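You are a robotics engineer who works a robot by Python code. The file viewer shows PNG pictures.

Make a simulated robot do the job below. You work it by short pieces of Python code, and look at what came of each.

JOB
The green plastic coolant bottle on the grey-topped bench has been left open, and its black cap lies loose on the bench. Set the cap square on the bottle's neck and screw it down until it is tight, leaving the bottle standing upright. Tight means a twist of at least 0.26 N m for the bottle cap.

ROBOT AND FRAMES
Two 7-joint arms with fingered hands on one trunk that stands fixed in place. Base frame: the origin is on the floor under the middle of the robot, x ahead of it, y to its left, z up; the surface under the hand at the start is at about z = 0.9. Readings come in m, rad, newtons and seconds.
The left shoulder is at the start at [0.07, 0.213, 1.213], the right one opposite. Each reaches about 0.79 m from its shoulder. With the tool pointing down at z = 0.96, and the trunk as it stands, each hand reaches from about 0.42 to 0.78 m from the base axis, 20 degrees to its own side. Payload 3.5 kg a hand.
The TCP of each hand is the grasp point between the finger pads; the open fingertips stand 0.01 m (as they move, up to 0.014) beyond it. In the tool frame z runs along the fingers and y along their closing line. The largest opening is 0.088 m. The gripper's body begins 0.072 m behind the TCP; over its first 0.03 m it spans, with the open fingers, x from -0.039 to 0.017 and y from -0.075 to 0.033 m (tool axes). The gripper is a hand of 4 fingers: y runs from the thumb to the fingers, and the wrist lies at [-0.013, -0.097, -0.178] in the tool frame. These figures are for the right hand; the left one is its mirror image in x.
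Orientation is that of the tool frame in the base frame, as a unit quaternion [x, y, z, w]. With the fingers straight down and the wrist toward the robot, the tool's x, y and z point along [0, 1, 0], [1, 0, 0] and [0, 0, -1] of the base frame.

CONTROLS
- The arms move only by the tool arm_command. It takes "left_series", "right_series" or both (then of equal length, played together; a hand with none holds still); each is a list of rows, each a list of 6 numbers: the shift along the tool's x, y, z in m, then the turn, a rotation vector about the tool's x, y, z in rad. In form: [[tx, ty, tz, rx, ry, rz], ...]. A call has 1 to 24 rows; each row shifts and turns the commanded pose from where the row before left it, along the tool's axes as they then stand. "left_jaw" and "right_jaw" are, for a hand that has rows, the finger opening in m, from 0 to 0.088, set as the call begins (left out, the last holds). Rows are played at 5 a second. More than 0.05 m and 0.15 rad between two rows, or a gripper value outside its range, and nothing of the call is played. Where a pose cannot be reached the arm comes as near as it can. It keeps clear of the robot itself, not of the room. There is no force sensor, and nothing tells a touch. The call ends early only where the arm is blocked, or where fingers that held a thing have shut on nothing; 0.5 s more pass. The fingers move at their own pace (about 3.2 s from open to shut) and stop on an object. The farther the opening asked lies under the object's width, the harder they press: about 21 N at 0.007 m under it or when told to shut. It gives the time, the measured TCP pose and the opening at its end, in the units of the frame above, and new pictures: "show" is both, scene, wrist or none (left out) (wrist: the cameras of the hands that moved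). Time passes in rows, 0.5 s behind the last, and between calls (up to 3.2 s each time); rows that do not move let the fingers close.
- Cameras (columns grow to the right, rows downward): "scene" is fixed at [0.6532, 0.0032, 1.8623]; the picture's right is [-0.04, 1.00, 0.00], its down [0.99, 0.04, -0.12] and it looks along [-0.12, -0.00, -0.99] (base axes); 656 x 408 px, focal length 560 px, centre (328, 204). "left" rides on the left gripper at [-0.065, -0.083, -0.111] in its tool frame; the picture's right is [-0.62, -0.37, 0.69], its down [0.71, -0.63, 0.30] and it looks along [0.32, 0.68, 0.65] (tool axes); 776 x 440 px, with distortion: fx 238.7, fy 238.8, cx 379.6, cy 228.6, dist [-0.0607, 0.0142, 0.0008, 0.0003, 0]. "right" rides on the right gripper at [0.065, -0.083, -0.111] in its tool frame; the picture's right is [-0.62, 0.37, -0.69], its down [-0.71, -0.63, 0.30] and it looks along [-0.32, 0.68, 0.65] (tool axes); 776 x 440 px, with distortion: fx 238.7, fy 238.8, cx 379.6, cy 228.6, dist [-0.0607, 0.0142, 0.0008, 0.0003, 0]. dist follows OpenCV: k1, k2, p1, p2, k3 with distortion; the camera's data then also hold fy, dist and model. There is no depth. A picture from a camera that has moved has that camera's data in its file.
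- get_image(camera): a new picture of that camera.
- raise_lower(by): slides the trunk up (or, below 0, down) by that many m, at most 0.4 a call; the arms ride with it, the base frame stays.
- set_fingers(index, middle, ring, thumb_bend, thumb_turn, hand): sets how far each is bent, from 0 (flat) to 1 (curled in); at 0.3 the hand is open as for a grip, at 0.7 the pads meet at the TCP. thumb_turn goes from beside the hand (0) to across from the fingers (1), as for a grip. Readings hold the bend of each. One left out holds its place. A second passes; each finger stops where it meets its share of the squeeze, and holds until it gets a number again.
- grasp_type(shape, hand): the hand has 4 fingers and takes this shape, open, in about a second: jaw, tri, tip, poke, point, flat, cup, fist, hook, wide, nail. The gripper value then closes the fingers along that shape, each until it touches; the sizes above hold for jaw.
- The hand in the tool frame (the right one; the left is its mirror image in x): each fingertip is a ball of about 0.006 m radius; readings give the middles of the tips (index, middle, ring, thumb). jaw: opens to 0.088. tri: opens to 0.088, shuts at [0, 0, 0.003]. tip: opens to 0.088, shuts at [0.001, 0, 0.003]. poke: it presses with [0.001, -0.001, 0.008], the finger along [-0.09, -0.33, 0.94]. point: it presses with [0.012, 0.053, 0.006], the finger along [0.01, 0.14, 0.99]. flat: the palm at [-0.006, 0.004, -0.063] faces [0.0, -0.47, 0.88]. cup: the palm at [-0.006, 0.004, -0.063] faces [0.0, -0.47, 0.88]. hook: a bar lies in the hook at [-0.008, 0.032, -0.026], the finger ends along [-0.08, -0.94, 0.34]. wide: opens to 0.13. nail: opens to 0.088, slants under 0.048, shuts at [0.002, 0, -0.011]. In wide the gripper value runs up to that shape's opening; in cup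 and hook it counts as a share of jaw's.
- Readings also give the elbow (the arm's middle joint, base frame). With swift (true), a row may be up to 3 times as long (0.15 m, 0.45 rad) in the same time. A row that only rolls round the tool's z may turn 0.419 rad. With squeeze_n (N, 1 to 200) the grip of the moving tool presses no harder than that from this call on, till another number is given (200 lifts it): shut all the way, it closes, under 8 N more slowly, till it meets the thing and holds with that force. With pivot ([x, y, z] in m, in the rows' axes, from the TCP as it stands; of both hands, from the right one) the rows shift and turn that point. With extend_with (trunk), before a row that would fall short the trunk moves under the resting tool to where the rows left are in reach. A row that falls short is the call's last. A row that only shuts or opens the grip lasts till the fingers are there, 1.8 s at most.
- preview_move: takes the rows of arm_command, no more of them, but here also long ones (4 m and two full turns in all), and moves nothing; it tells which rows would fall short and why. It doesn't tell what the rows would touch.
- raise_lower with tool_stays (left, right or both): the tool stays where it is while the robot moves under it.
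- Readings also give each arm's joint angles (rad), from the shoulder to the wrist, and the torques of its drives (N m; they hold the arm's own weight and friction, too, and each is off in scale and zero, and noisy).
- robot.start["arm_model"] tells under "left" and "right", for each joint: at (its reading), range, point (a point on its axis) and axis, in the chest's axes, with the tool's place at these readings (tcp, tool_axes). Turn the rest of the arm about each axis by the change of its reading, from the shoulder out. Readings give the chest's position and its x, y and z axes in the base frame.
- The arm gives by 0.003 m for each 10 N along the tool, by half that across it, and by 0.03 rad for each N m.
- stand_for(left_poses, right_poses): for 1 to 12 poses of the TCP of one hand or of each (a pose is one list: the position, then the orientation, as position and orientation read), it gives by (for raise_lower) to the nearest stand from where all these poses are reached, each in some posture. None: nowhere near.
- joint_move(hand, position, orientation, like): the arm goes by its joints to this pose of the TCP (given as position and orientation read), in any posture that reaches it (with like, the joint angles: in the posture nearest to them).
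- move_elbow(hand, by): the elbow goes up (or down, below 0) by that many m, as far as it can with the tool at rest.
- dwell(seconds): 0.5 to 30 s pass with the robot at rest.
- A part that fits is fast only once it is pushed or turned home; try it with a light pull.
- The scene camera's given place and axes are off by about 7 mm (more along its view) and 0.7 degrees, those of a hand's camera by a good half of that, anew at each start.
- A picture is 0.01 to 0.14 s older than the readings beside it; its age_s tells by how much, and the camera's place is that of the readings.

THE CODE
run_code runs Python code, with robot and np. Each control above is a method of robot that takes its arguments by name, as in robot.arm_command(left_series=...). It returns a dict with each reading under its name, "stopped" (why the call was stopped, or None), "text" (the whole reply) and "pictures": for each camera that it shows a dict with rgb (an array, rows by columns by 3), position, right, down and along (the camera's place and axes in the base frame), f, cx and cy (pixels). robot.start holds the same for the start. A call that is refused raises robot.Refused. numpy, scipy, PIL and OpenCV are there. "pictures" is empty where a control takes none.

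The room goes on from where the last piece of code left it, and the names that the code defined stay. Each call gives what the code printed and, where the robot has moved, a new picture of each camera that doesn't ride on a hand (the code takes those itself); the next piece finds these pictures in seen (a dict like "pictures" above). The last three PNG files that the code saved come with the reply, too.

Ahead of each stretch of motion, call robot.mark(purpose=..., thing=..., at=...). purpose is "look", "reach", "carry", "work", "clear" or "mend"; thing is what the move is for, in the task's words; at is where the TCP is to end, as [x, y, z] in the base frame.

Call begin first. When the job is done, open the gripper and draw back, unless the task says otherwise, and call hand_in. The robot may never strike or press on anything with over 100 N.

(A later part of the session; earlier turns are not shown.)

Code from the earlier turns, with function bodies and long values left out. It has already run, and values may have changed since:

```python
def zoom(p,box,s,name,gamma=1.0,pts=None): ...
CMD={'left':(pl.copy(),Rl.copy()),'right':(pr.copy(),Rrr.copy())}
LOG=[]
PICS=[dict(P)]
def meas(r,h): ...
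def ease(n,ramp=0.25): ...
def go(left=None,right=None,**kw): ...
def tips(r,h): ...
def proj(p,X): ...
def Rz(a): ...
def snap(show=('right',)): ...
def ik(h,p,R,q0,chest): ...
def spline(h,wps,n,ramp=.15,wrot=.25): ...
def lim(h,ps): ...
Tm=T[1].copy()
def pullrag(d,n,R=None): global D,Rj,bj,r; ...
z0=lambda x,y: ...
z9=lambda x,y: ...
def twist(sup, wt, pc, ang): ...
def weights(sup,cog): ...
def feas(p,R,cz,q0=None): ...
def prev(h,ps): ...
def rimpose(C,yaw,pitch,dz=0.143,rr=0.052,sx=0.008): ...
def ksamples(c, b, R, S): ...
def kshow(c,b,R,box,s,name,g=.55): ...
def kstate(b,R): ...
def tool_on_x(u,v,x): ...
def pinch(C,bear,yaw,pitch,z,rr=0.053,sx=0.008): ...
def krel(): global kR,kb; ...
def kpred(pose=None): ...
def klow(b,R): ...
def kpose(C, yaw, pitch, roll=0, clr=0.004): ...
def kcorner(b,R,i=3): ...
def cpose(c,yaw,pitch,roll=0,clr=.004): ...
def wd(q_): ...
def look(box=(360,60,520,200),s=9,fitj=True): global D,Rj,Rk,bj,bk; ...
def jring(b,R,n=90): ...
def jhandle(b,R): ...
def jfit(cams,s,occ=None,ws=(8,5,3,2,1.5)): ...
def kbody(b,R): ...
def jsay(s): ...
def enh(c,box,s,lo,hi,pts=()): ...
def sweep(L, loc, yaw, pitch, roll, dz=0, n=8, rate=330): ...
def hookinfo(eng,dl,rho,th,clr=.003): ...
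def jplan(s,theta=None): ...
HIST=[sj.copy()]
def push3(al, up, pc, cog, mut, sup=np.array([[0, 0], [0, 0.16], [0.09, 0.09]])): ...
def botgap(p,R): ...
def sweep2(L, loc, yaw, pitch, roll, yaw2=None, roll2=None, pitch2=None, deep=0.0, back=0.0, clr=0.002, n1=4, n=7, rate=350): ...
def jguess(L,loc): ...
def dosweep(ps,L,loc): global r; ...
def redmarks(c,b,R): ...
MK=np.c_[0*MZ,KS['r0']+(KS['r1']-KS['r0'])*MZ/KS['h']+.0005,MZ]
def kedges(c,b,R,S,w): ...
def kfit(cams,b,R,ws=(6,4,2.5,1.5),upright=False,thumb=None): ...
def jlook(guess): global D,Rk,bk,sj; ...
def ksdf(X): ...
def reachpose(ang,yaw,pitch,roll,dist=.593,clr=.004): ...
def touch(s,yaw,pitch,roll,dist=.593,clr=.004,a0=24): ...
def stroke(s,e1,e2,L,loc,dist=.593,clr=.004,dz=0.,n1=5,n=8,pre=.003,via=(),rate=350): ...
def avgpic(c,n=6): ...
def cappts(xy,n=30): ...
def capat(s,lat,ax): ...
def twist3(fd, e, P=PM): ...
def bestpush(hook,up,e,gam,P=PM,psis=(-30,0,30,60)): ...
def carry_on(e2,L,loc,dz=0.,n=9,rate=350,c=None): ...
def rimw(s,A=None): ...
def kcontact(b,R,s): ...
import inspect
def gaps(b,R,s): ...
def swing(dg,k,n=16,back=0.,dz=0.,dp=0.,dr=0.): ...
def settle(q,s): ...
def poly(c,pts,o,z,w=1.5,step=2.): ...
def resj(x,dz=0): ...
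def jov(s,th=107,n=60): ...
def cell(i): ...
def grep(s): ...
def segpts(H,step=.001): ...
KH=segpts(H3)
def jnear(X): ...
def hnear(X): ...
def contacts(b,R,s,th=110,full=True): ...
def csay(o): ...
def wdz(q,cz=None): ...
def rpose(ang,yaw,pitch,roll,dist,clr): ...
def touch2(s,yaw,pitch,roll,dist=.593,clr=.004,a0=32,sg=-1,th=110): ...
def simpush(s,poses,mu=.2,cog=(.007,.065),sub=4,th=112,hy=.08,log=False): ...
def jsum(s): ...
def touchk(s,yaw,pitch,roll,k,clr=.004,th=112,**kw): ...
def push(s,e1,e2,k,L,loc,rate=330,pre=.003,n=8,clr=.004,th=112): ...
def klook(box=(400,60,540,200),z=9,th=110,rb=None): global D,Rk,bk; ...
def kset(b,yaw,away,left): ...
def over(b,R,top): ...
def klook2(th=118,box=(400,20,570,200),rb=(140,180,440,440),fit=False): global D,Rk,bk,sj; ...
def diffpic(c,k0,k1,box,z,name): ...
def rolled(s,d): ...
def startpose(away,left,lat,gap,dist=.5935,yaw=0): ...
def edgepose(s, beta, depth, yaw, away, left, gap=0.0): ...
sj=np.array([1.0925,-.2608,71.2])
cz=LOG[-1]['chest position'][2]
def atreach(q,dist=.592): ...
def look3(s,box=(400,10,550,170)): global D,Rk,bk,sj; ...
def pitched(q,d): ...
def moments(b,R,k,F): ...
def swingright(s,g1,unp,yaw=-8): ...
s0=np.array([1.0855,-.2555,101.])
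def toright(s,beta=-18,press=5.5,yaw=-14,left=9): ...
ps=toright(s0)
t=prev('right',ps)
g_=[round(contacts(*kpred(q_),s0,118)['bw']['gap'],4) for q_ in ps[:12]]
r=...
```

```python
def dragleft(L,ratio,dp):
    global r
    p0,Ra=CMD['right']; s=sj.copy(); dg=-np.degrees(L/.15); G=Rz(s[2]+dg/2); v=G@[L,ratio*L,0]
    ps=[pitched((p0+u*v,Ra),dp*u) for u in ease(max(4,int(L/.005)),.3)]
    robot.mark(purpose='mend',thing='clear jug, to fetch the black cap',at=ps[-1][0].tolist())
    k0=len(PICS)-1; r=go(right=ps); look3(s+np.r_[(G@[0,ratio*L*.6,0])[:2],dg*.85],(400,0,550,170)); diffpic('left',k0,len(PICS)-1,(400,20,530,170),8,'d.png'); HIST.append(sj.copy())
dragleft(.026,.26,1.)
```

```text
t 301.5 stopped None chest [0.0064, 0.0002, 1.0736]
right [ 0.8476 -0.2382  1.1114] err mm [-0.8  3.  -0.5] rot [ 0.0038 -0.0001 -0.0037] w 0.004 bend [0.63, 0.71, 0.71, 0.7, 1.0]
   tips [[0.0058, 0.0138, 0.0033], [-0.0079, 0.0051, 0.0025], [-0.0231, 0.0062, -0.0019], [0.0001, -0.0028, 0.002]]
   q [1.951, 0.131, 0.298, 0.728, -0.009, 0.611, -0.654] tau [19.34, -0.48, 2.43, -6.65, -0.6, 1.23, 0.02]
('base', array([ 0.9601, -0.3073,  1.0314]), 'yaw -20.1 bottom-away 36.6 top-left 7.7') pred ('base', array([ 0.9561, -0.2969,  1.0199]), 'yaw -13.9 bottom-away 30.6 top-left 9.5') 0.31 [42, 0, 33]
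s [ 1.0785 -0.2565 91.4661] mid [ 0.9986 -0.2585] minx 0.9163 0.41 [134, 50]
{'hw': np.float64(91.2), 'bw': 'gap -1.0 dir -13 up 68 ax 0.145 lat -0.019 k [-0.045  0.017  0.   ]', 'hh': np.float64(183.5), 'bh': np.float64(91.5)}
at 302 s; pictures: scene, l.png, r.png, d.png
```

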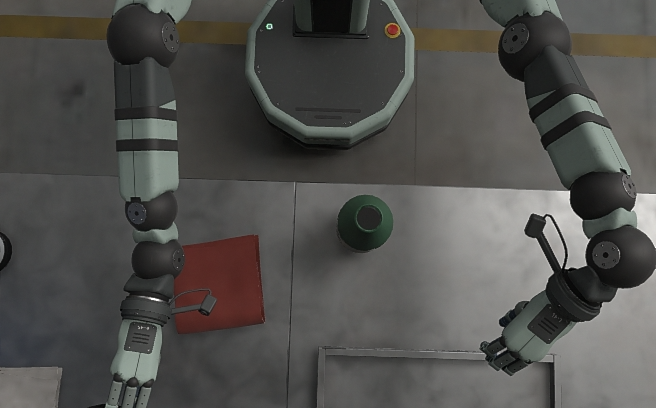

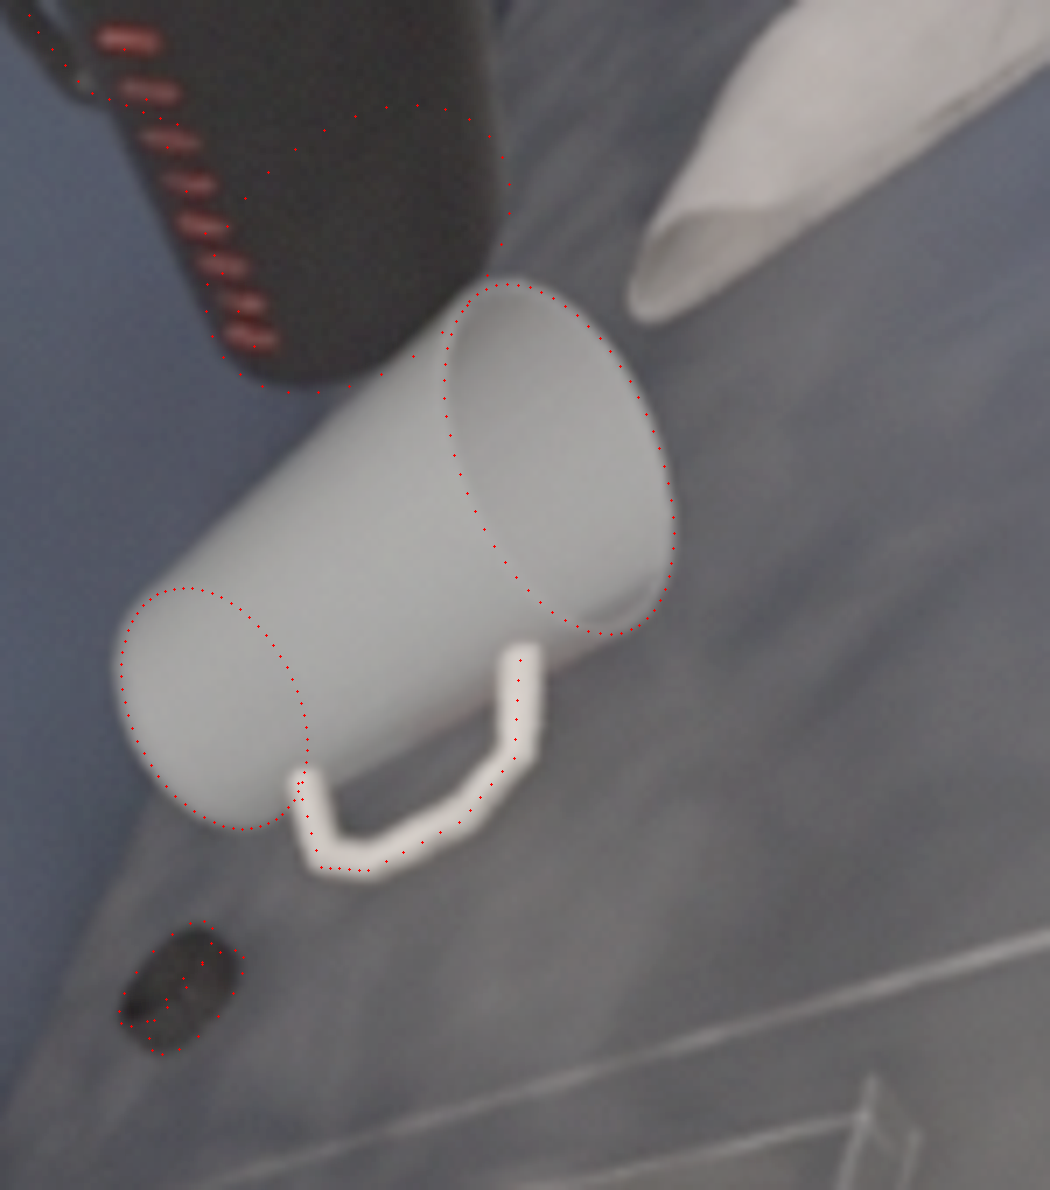

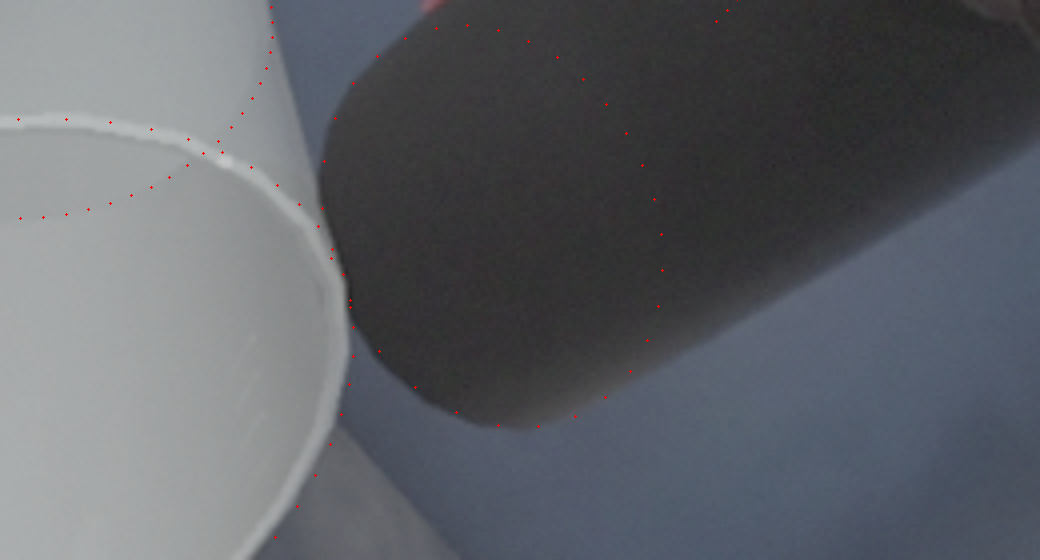

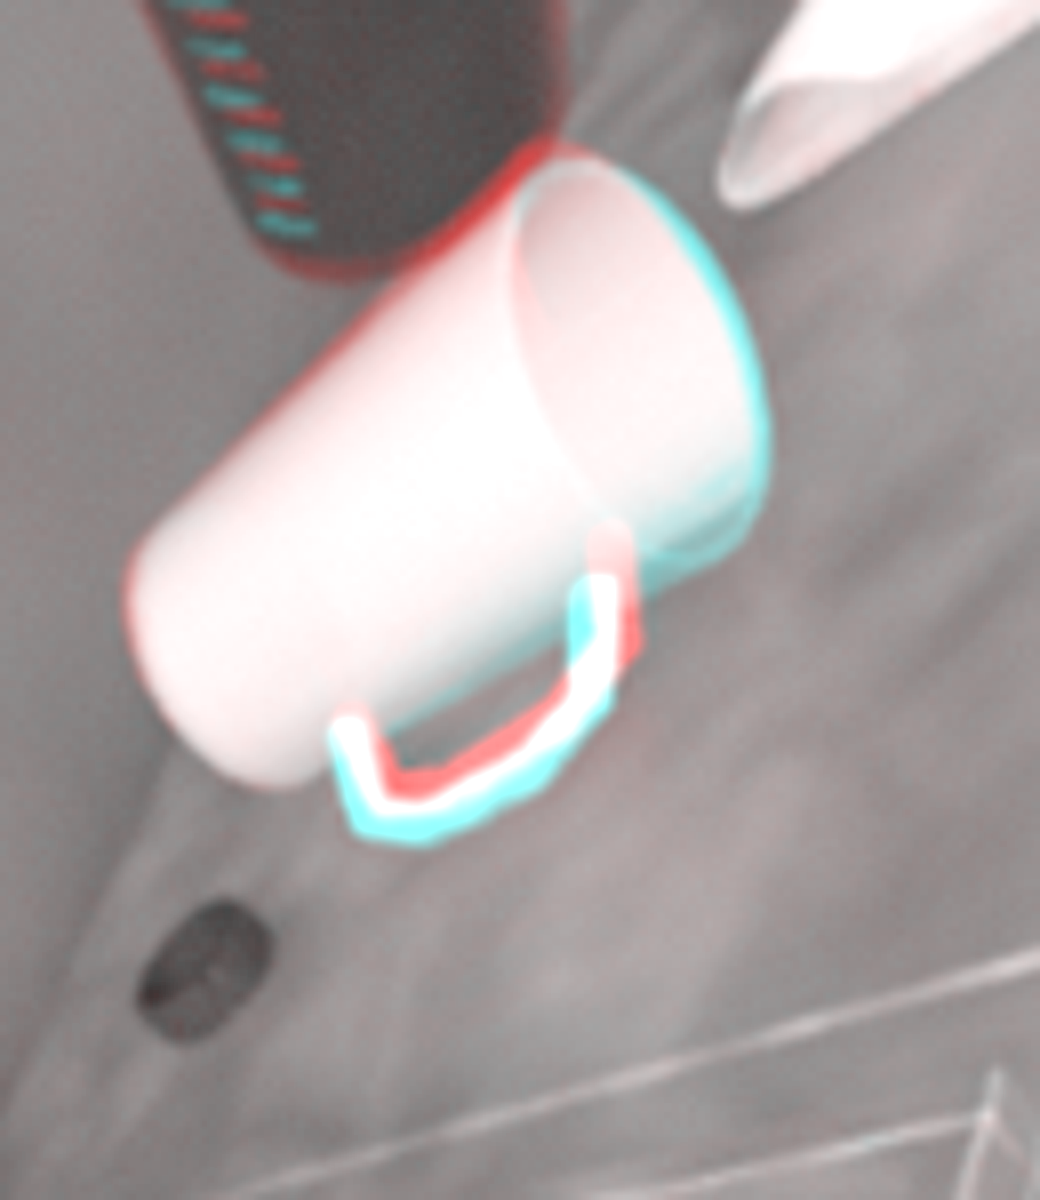

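```python
dragleft(.022,.6,.5)
```

```text
t 302.6 stopped None chest [0.0064, 0.0002, 1.0736]
right [ 0.8359 -0.2159  1.1117] err mm [-0.4  2.7 -0.2] rot [ 0.0064 -0.0004  0.0057] w 0.0038 bend [0.63, 0.71, 0.71, 0.7, 1.0]
   tips [[0.0058, 0.0138, 0.0033], [-0.0079, 0.0051, 0.0025], [-0.022, 0.0065, -0.0015], [0.0012, -0.0035, 0.0019]]
   q [2.021, 0.12, 0.323, 0.871, 0.031, 0.681, -0.651] tau [19.35, -0.13, 2.62, -6.56, -0.65, 1.4, 0.03]
('base', array([ 0.9511, -0.2888,  1.0304]), 'yaw -20.7 bottom-away 37.8 top-left 7.2') pred ('base', array([ 0.9442, -0.2733,  1.0191]), 'yaw -13.4 bottom-away 30.1 top-left 9.4') 0.41 [38, 2, 32]
s [ 1.0688 -0.2578 82.0415] mid [ 0.9897 -0.2467] minx 0.9027 0.29 [133, 51]
{'hw': np.float64(89.9), 'bw': 'gap -1.0 dir -8 up 74 ax 0.134 lat -0.014 k [-0.039  0.028  0.   ]', 'hh': np.float64(182.5), 'bh': np.float64(91.6)}
at 303 s; pictures: scene, l.png, r.png, d.png
```

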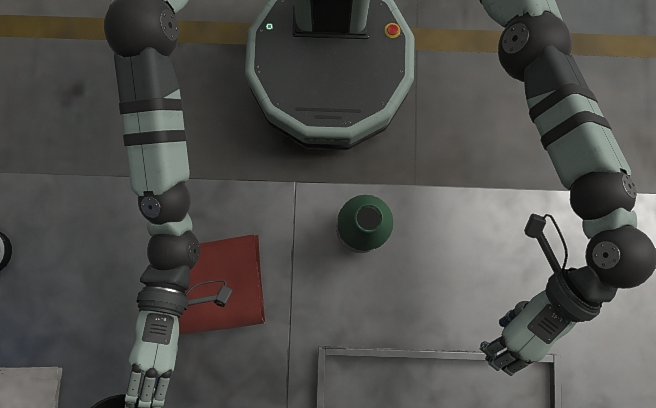

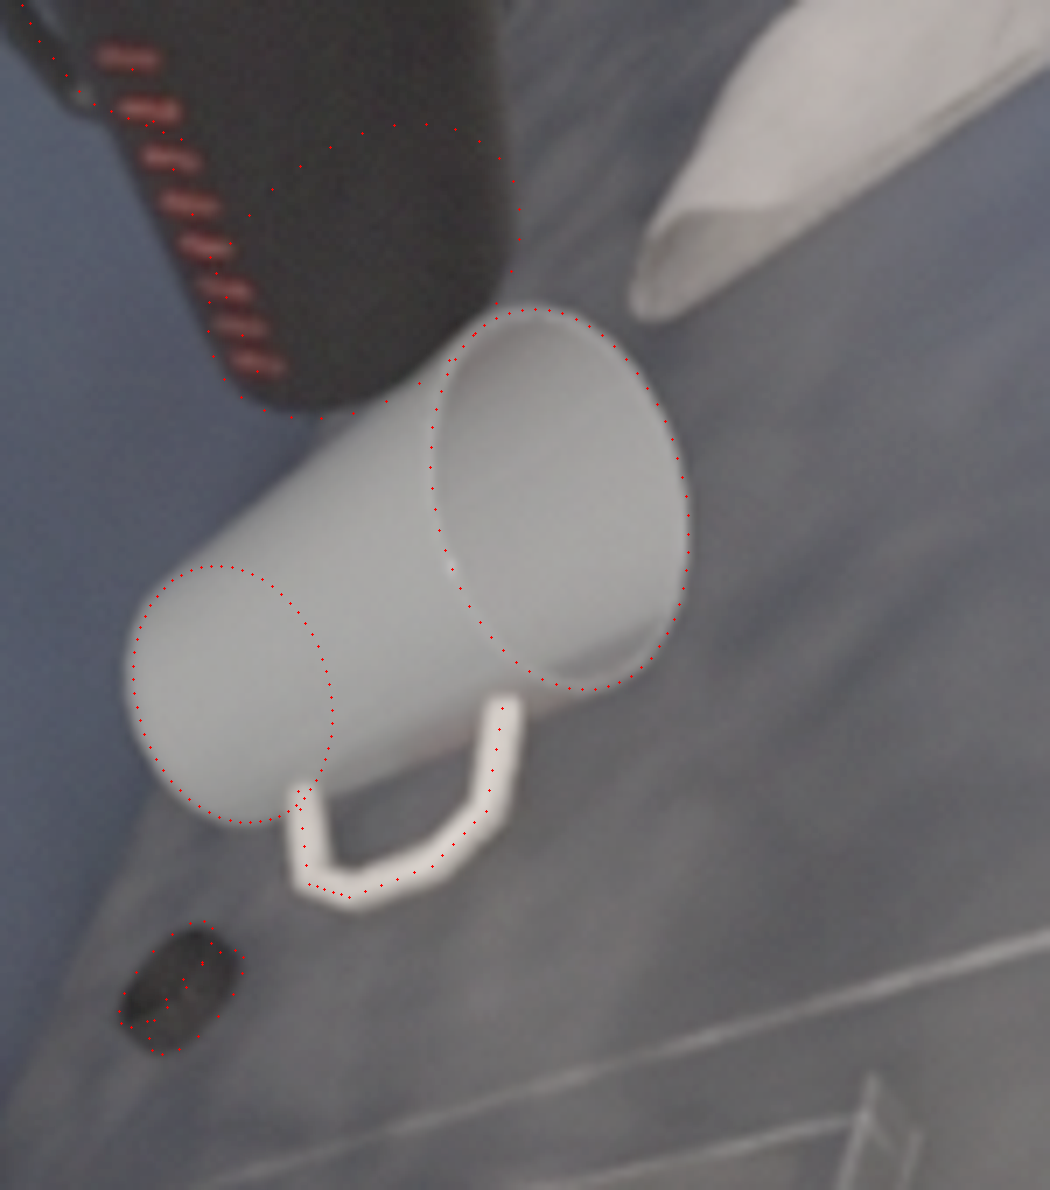

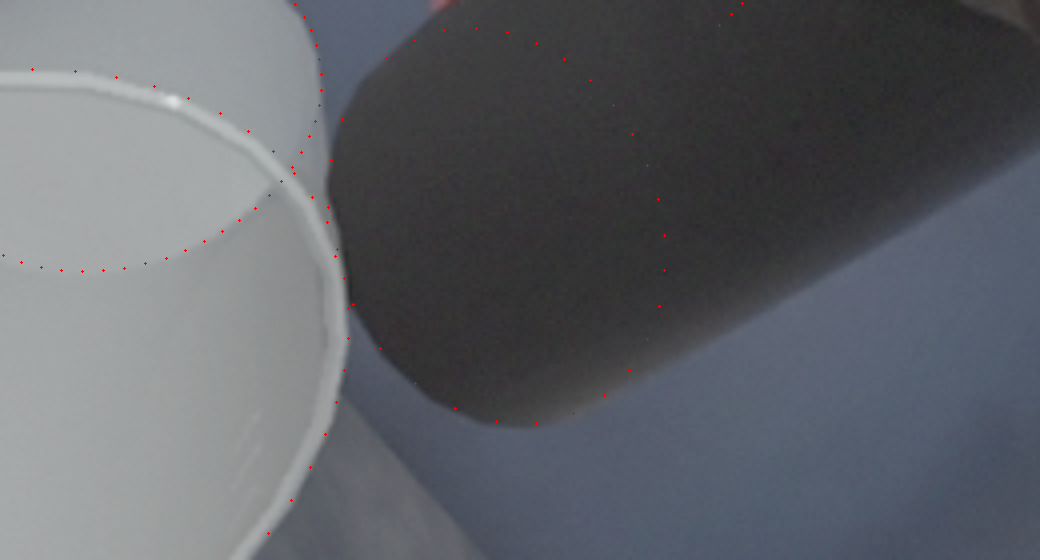

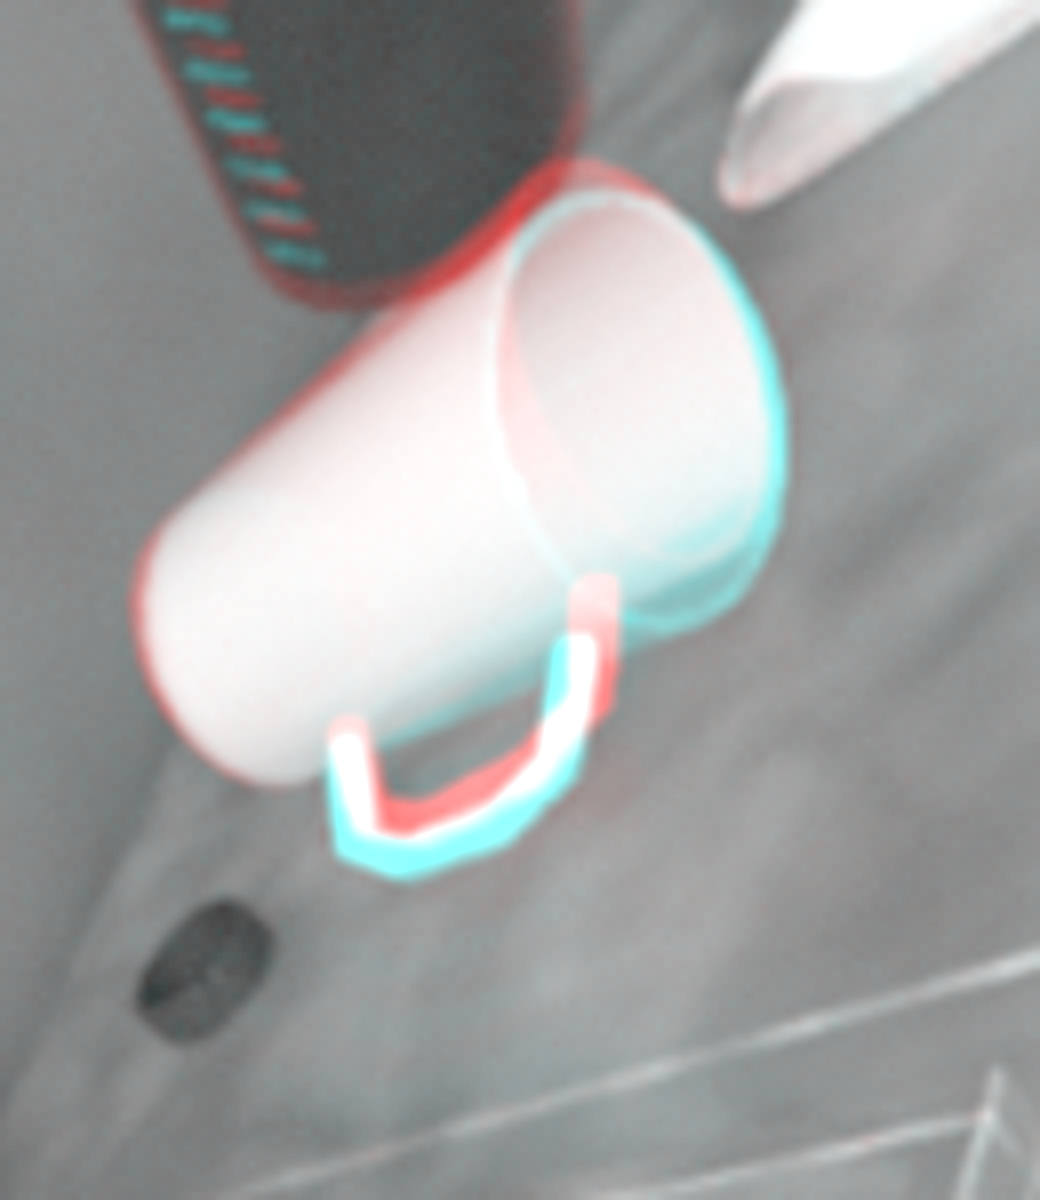

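```python
dragleft(.024,.85,.3)
```

```text
t 303.8 stopped None chest [0.0064, 0.0003, 1.0736]
right [ 0.8203 -0.1887  1.1114] err mm [-1.3  2.  -0.5] rot [-0.0025  0.0009  0.0024] w 0.0038 bend [0.63, 0.71, 0.71, 0.7, 1.0]
   tips [[0.0058, 0.0138, 0.0033], [-0.0079, 0.0051, 0.0025], [-0.022, 0.0065, -0.0015], [0.0012, -0.0035, 0.0019]]
   q [2.08, 0.098, 0.368, 0.995, 0.108, 0.752, -0.648] tau [18.53, 0.37, 2.63, -6.56, -0.65, 1.27, -0.02]
('base', array([ 0.932 , -0.2569,  1.0305]), 'yaw -19.9 bottom-away 36.4 top-left 7.9') pred ('base', array([ 0.9278, -0.2472,  1.0186]), 'yaw -13.3 bottom-away 29.7 top-left 10.1') 0.47 [47, 5, 33]
s [ 1.0486 -0.2551 70.552 ] mid [ 0.9732 -0.2284] minx 0.8797 0.5 [131, 49]
{'hw': np.float64(87.1), 'bw': 'gap -1.0 dir 7 up 69 ax 0.141 lat -0.019 k [-0.043  0.022  0.   ]', 'hh': np.float64(178.5), 'bh': np.float64(90.2)}
at 304 s; pictures: scene, l.png, r.png, d.png
```

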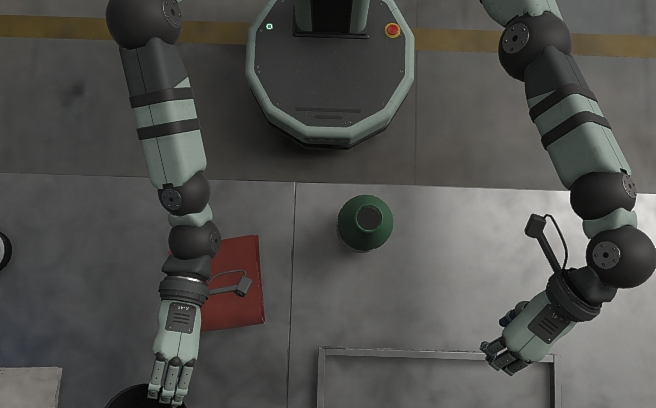

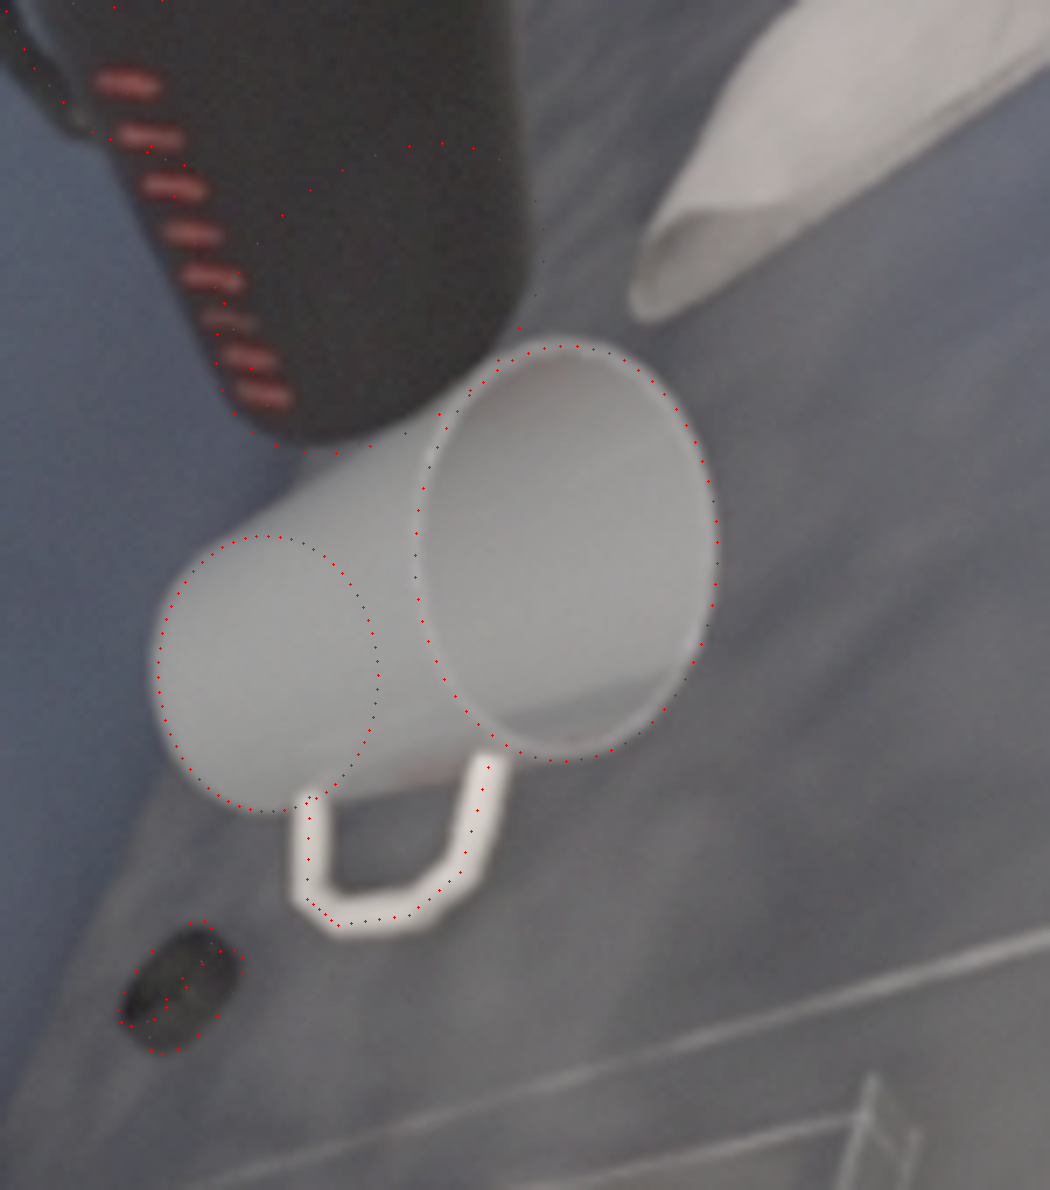

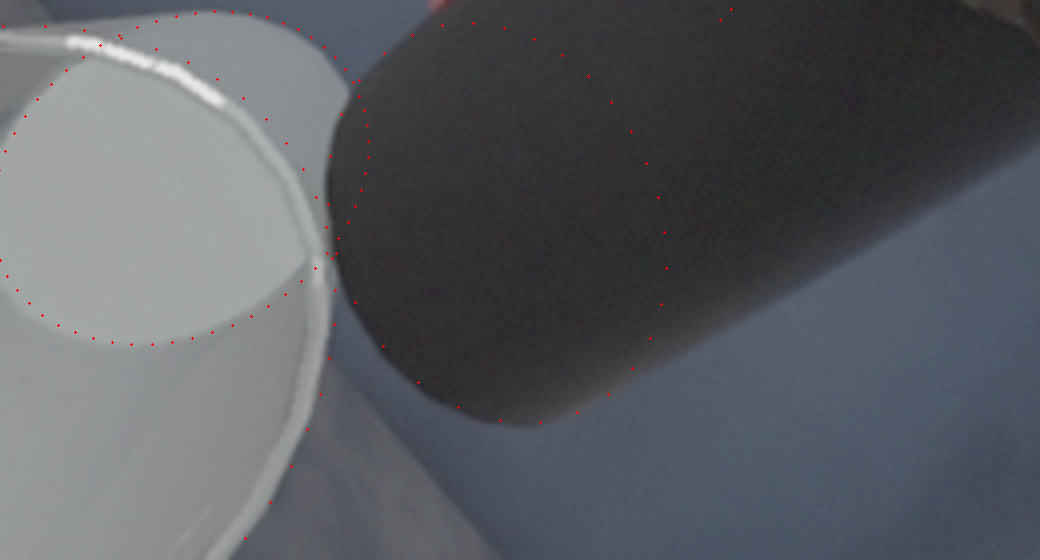

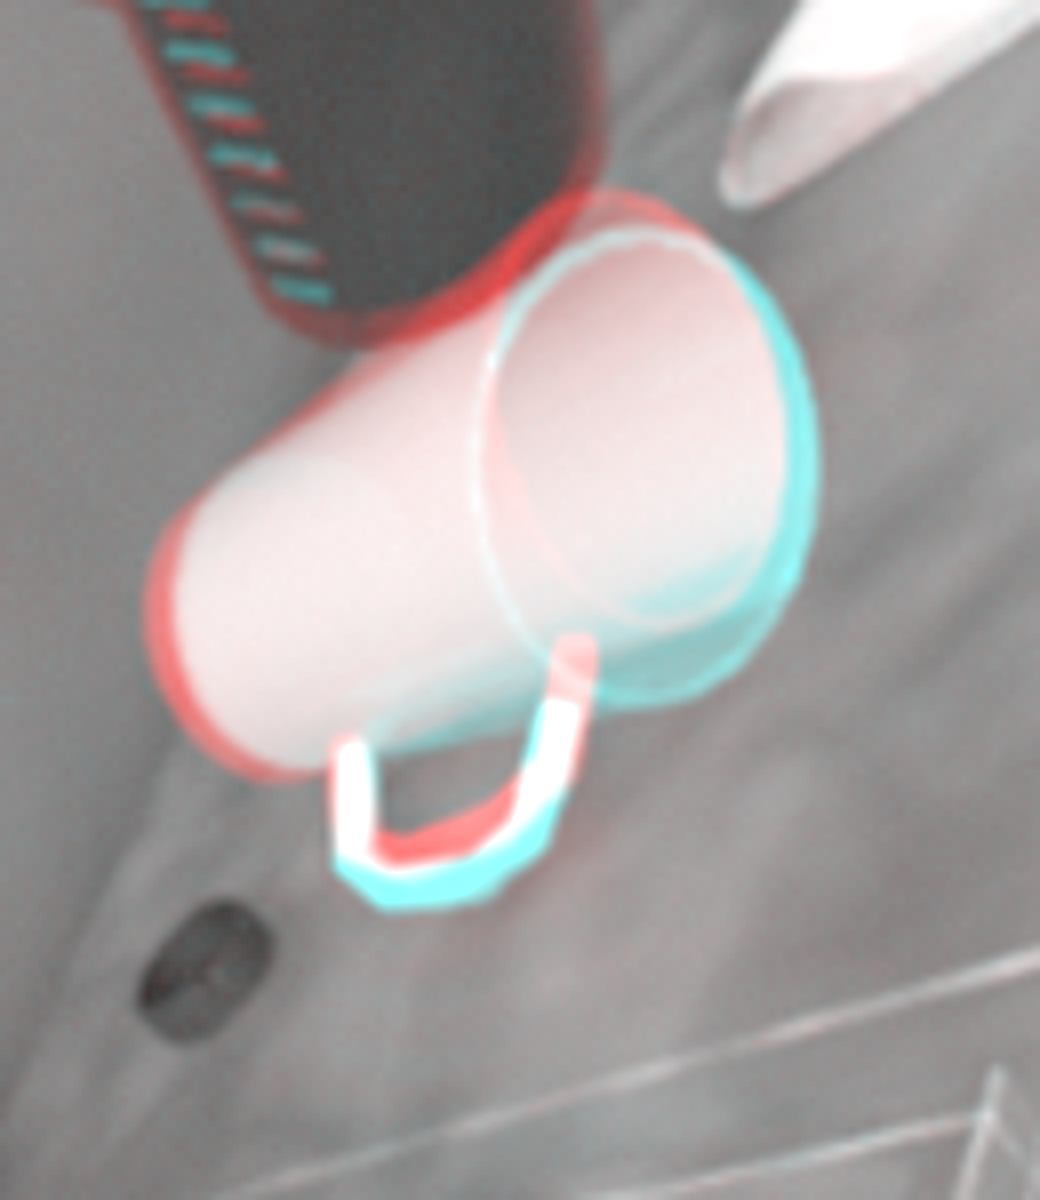

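```python
p0,Ra=CMD['right']
up=pitched((p0+[0,-.002,.006],Ra),-7.3)
w1=kset((.86,-.33,1.03),-12,28,3); w2=kset((.72,-.40,.96),-9,8,0); q=kset((.635,-.425,.922),-6,-3,0)
ps=spline('right',[up,w1,w2,q],20,ramp=.25,wrot=.12)
t=prev('right',ps); print(lim('right',ps),t,[round(contacts(*kpred(q_),sj,118)['bw']['gap'],3) for q_ in ps[:9]],[round(klow(*kpred(q_)),3) for q_ in ps])
q_=np.array(LOG[-1]['right_joint angles'])
for p,R in ps[1::2]: q_,e=ik('right',p,R,q_,np.array(LOG[-1]['chest position'])); print(q_.round(2),e)
```

```text
(np.float64(0.03), np.float64(0.073)) every row is in reach
 [np.float64(-0.001), np.float64(0.002), np.float64(0.008), np.float64(0.012), np.float64(0.018), np.float64(0.027), np.float64(0.039), np.float64(0.053), np.float64(0.066)] [np.float64(0.095), np.float64(0.105), np.float64(0.11), np.float64(0.112), np.float64(0.113), np.float64(0.112), np.float64(0.11), np.float64(0.107), np.float64(0.103), np.float64(0.096), np.float64(0.087), np.float64(0.076), np.float64(0.066), np.float64(0.056), np.float64(0.047), np.float64(0.038), np.float64(0.031), np.float64(0.024), np.float64(0.019), np.float64(0.018)]
[ 2.04  0.09  0.33  0.97  0.05  0.85 -0.65] 0.0
[ 2.06  0.11  0.29  1.01  0.    0.89 -0.64] 0.0
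[ 2.2   0.2   0.2   1.21 -0.11  0.88 -0.63] 0.0
[ 2.36  0.3   0.07  1.41 -0.28  0.82 -0.64] 0.0
[ 2.48  0.38 -0.04  1.53 -0.38  0.72 -0.66] 0.0
[ 2.59  0.44 -0.14  1.63 -0.44  0.58 -0.68] 0.0
[ 2.7   0.49 -0.26  1.7  -0.48  0.42 -0.69] 0.0
[ 2.79  0.53 -0.37  1.75 -0.52  0.26 -0.71] 0.0
[ 2.85  0.54 -0.44  1.78 -0.53  0.16 -0.72] 0.0
[ 2.87  0.54 -0.47  1.78 -0.53  0.12 -0.73] 0.0
at 304 s; pictures: scene
```

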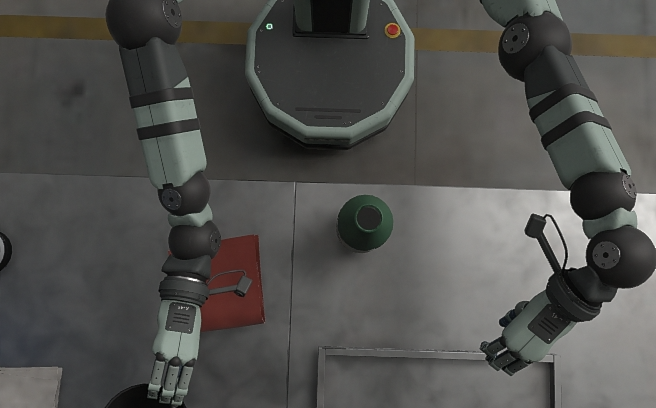

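```python
robot.mark(purpose='mend',thing='black oil jug, set down for a moment',at=ps[-1][0].tolist())
r=go(right=ps); D=snap(())
bk,Rk,e_,n_=kfit([D['right'],D['scene'],D['left']],*kpred(),ws=(12,8,6,4,3,2.5),thumb=tips(LOG[-1],'right')[3]); print(kstate(bk,Rk),'pred',kstate(*kpred()),e_,n_,klow(bk,Rk))
sj,e_,n_=jfit([D['left'],D['right']],sj,occ=kbody(bk,Rk),ws=(5,4,3,2,1.5)); print(jsum(sj),e_,n_)
P_=np.vstack([jov(sj,118),kbody(bk,Rk),bk+KH[::6]@Rk.T,bk+MK@Rk.T])
zoom(D['right'],(100,60,460,440),3,'r.png',.55,proj(D['right'],P_)); zoom(D['scene'],(0,180,160,340),6,'s.png',.55,proj(D['scene'],P_))
```

```text
t 308.9 stopped None chest [0.0039, -0.0012, 1.0719]
right [ 0.5862 -0.4103  1.0671] err mm [-2.2  2.4 -0.7] rot [ 0.0019  0.0032 -0.0022] w 0.0025 bend [0.63, 0.7, 0.7, 0.7, 1.0]
   tips [[0.0056, 0.0151, 0.0034], [-0.011, 0.0051, 0.0037], [-0.0224, 0.0083, -0.001], [0.0001, -0.0024, 0.0016]]
   q [2.852, 0.508, -0.483, 1.789, -0.56, 0.138, -0.7] tau [10.11, -7.93, 3.57, -6.13, -1.37, 1.35, 0.0]
('base', array([ 0.6407, -0.4312,  0.9182]), 'yaw -8.5 bottom-away 0.1 top-left 2.4') pred ('base', array([ 0.6323, -0.4224,  0.9211]), 'yaw -6.1 bottom-away -3.2 top-left -0.1') 0.27 [41, 79, 0] 0.014610003751906575
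s [ 1.0458 -0.2536 70.697 ] mid [ 0.9704 -0.2271] minx 0.8769 0.32 [151, 153]
at 309 s; pictures: scene, r.png, s.png
```

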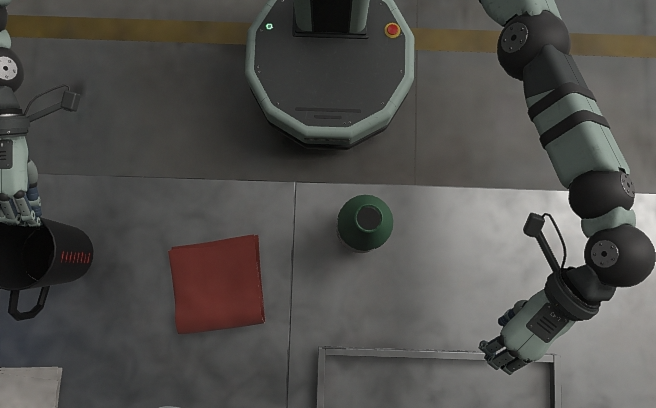

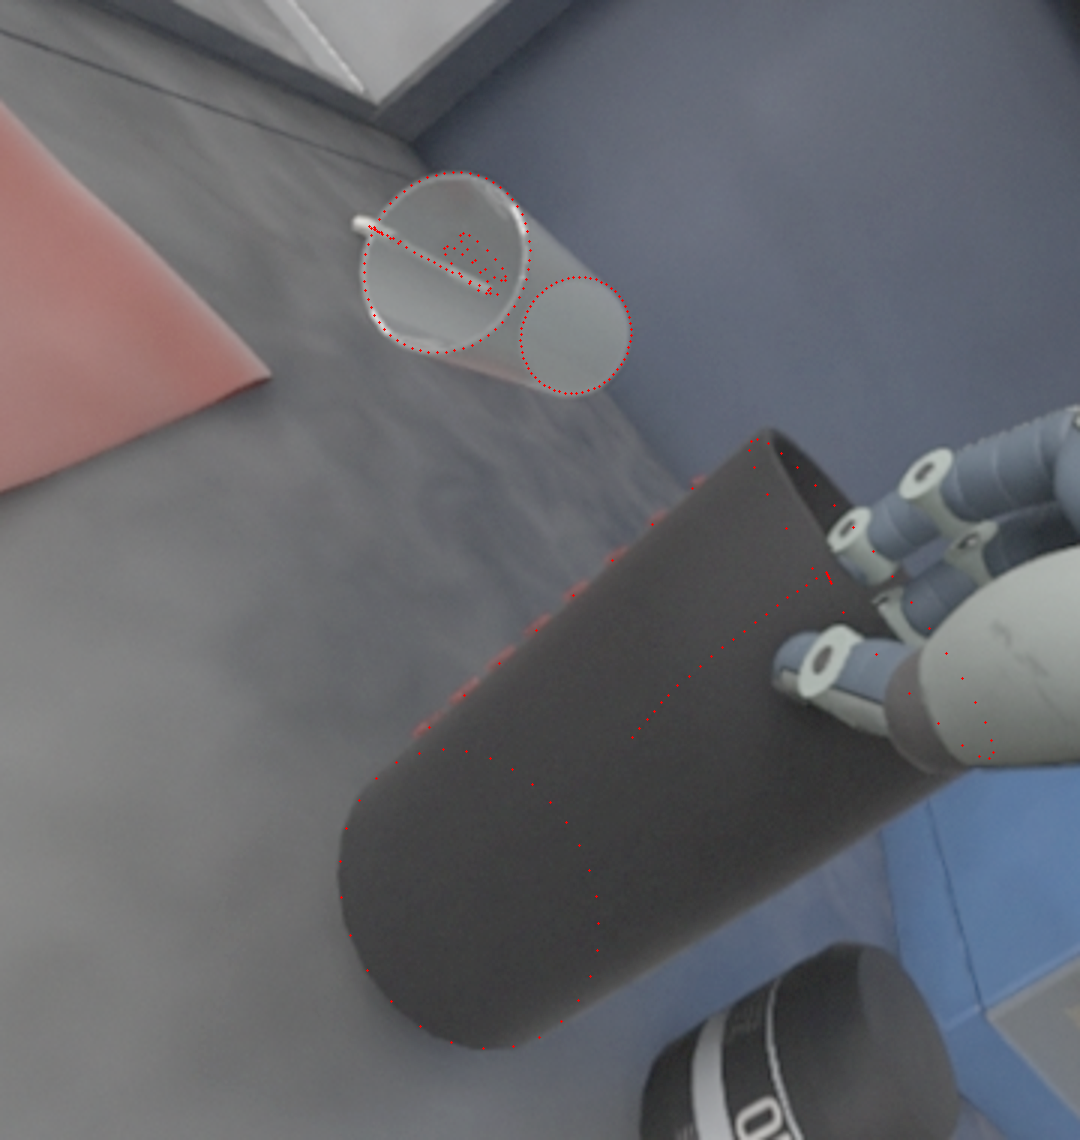

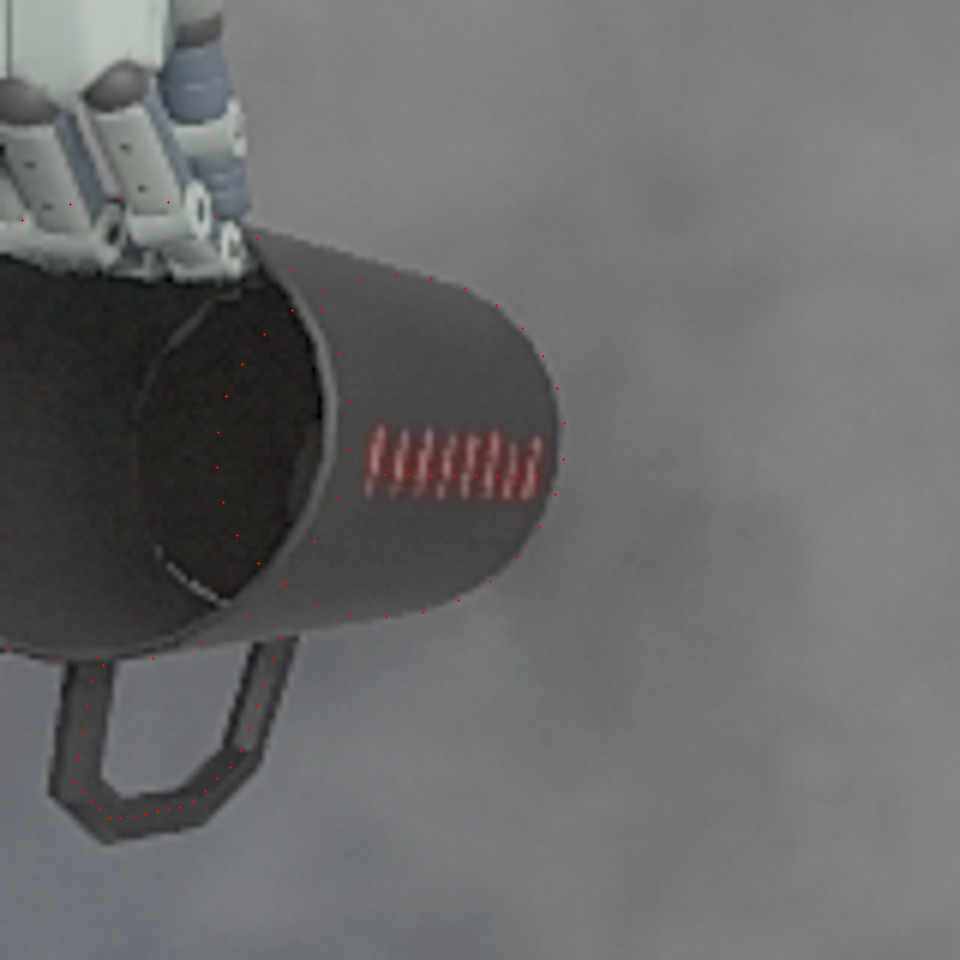

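```python
krel(); q=kset((.641,-.428,.9008),-8.5,0,.5); q=(q[0]+CMD['right'][0]-meas(LOG[-1],'right')[0],q[1])
ps=spline('right',[q],5,ramp=.4,wrot=.1)
robot.mark(purpose='mend',thing='black oil jug, set down for a moment',at=ps[-1][0].tolist())
r=go(right=ps)
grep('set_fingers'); print(Tm)
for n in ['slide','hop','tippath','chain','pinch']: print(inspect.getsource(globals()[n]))
```

```text
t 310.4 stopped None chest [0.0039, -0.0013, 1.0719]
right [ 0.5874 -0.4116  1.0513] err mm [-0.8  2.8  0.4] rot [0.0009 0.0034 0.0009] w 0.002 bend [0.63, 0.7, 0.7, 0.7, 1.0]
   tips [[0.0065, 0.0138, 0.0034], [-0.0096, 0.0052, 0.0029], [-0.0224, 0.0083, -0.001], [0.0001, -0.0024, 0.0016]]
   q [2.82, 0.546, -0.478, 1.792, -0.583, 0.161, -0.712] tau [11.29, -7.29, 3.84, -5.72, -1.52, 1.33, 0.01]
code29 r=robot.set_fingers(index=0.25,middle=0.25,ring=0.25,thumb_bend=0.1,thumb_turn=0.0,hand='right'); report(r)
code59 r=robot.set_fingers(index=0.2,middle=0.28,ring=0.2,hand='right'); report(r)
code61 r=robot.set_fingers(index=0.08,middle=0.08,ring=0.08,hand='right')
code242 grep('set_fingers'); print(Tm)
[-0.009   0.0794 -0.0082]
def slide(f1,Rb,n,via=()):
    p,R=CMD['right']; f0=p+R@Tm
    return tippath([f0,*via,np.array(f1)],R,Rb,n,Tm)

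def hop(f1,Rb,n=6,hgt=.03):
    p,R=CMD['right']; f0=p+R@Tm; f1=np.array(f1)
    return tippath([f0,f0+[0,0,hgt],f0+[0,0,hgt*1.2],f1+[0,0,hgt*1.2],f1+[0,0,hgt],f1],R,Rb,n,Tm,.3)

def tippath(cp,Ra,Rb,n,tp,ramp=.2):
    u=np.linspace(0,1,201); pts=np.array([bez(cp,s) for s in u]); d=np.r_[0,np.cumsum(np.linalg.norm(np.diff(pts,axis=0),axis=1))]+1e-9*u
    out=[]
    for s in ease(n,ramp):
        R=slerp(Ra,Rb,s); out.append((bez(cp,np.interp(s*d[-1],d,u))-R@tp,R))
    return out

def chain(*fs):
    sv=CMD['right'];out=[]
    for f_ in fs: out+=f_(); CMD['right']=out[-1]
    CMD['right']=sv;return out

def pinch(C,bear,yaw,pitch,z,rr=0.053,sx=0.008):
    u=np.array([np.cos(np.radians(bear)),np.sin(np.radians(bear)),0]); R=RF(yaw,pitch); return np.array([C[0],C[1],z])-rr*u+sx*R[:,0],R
at 310 s; pictures: scene
```

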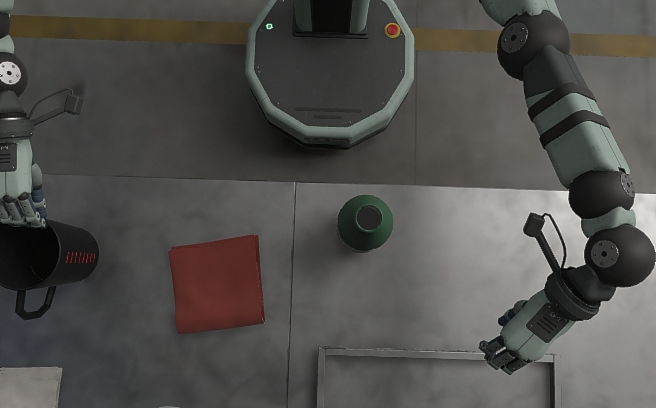

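```python
p0,Ra=CMD['right']; D=snap(()); k0=len(PICS)-1
r=go(right=[(p0-[0,0,.0015],Ra),(p0-[0,0,.003],Ra)]); D=snap(()); diffpic('right',k0,len(PICS)-1,(160,160,460,440),4,'r.png')
```

```text
t 311.3 stopped None chest [0.0039, -0.0013, 1.0719]
right [ 0.5862 -0.4107  1.0484] err mm [-2.   3.7  0.5] rot [0.0009 0.0034 0.0009] w 0.0022 bend [0.63, 0.7, 0.7, 0.7, 1.0]
   tips [[0.0065, 0.0138, 0.0034], [-0.0116, 0.0053, 0.003], [-0.0224, 0.0083, -0.001], [0.0001, -0.0024, 0.0016]]
   q [2.819, 0.548, -0.48, 1.794, -0.586, 0.164, -0.717] tau [10.34, -7.09, 3.98, -6.05, -1.5, 1.36, 0.02]
at 311 s; pictures: scene, r.png
```

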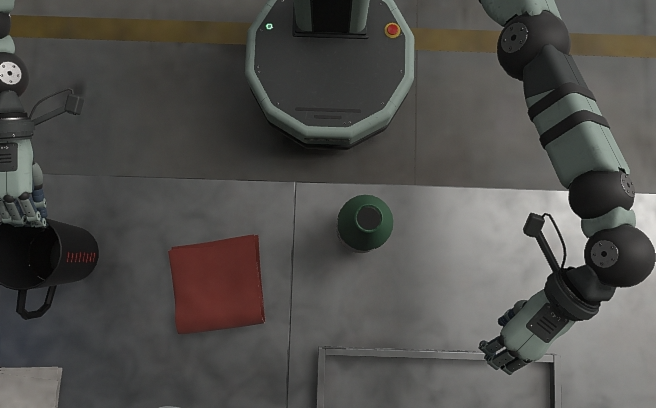

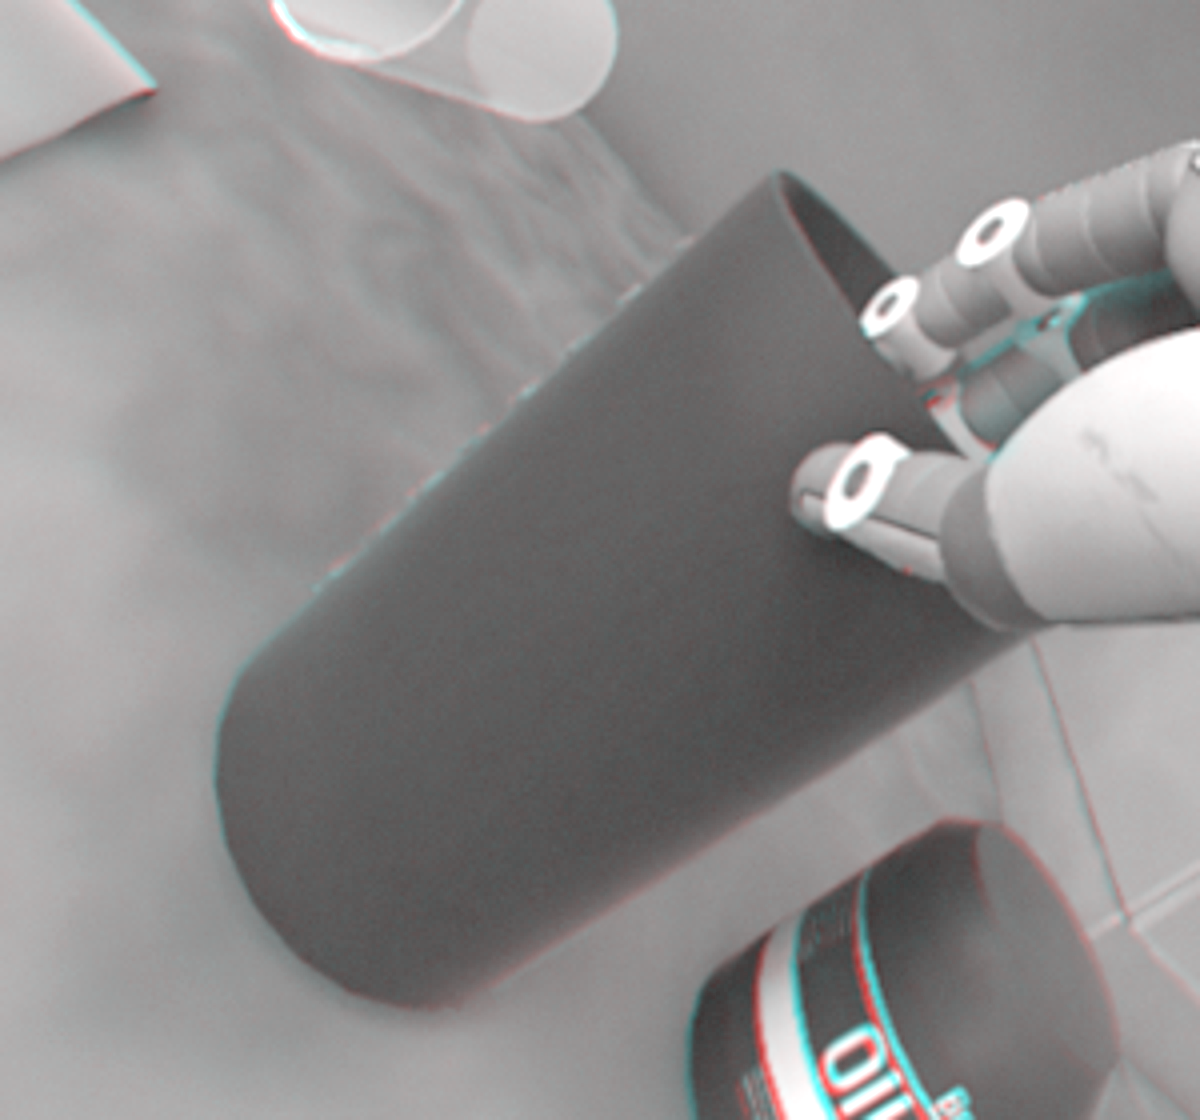

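```python
for i in range(4):
    p0,Ra=CMD['right']; r=go(right=[(p0-[0,0,.0025],Ra)])
    if r['right_joint torques'][5]<1.05: break
D=snap(()); diffpic('right',k0,len(PICS)-1,(160,160,460,440),4,'r.png')
```

```text
t 311.9 stopped None chest [0.0036, -0.0013, 1.0719]
right [ 0.5879 -0.4111  1.047 ] err mm [-0.3  3.3  1.6] rot [0.001  0.0007 0.0009] w 0.0022 bend [0.63, 0.7, 0.7, 0.7, 1.0]
   tips [[0.0065, 0.0138, 0.0034], [-0.0096, 0.005, 0.0029], [-0.0224, 0.0083, -0.001], [0.0001, -0.0024, 0.0016]]
   q [2.812, 0.555, -0.48, 1.791, -0.592, 0.168, -0.723] tau [9.76, -7.07, 3.68, -5.53, -1.35, 1.12, -0.02]
t 312.5 stopped None chest [0.0038, -0.0009, 1.0727]
right [ 0.5862 -0.4116  1.0455] err mm [-2.   2.8  2.6] rot [ 0.0043 -0.0023  0.0005] w 0.0023 bend [0.63, 0.7, 0.7, 0.7, 1.0]
   tips [[0.0065, 0.0138, 0.0034], [-0.0096, 0.005, 0.0029], [-0.0224, 0.0083, -0.001], [-0.0005, -0.0021, 0.0015]]
   q [2.812, 0.559, -0.482, 1.799, -0.597, 0.176, -0.731] tau [7.56, -6.65, 3.4, -4.02, -0.86, 0.47, -0.03]
at 313 s; pictures: scene, r.png
```

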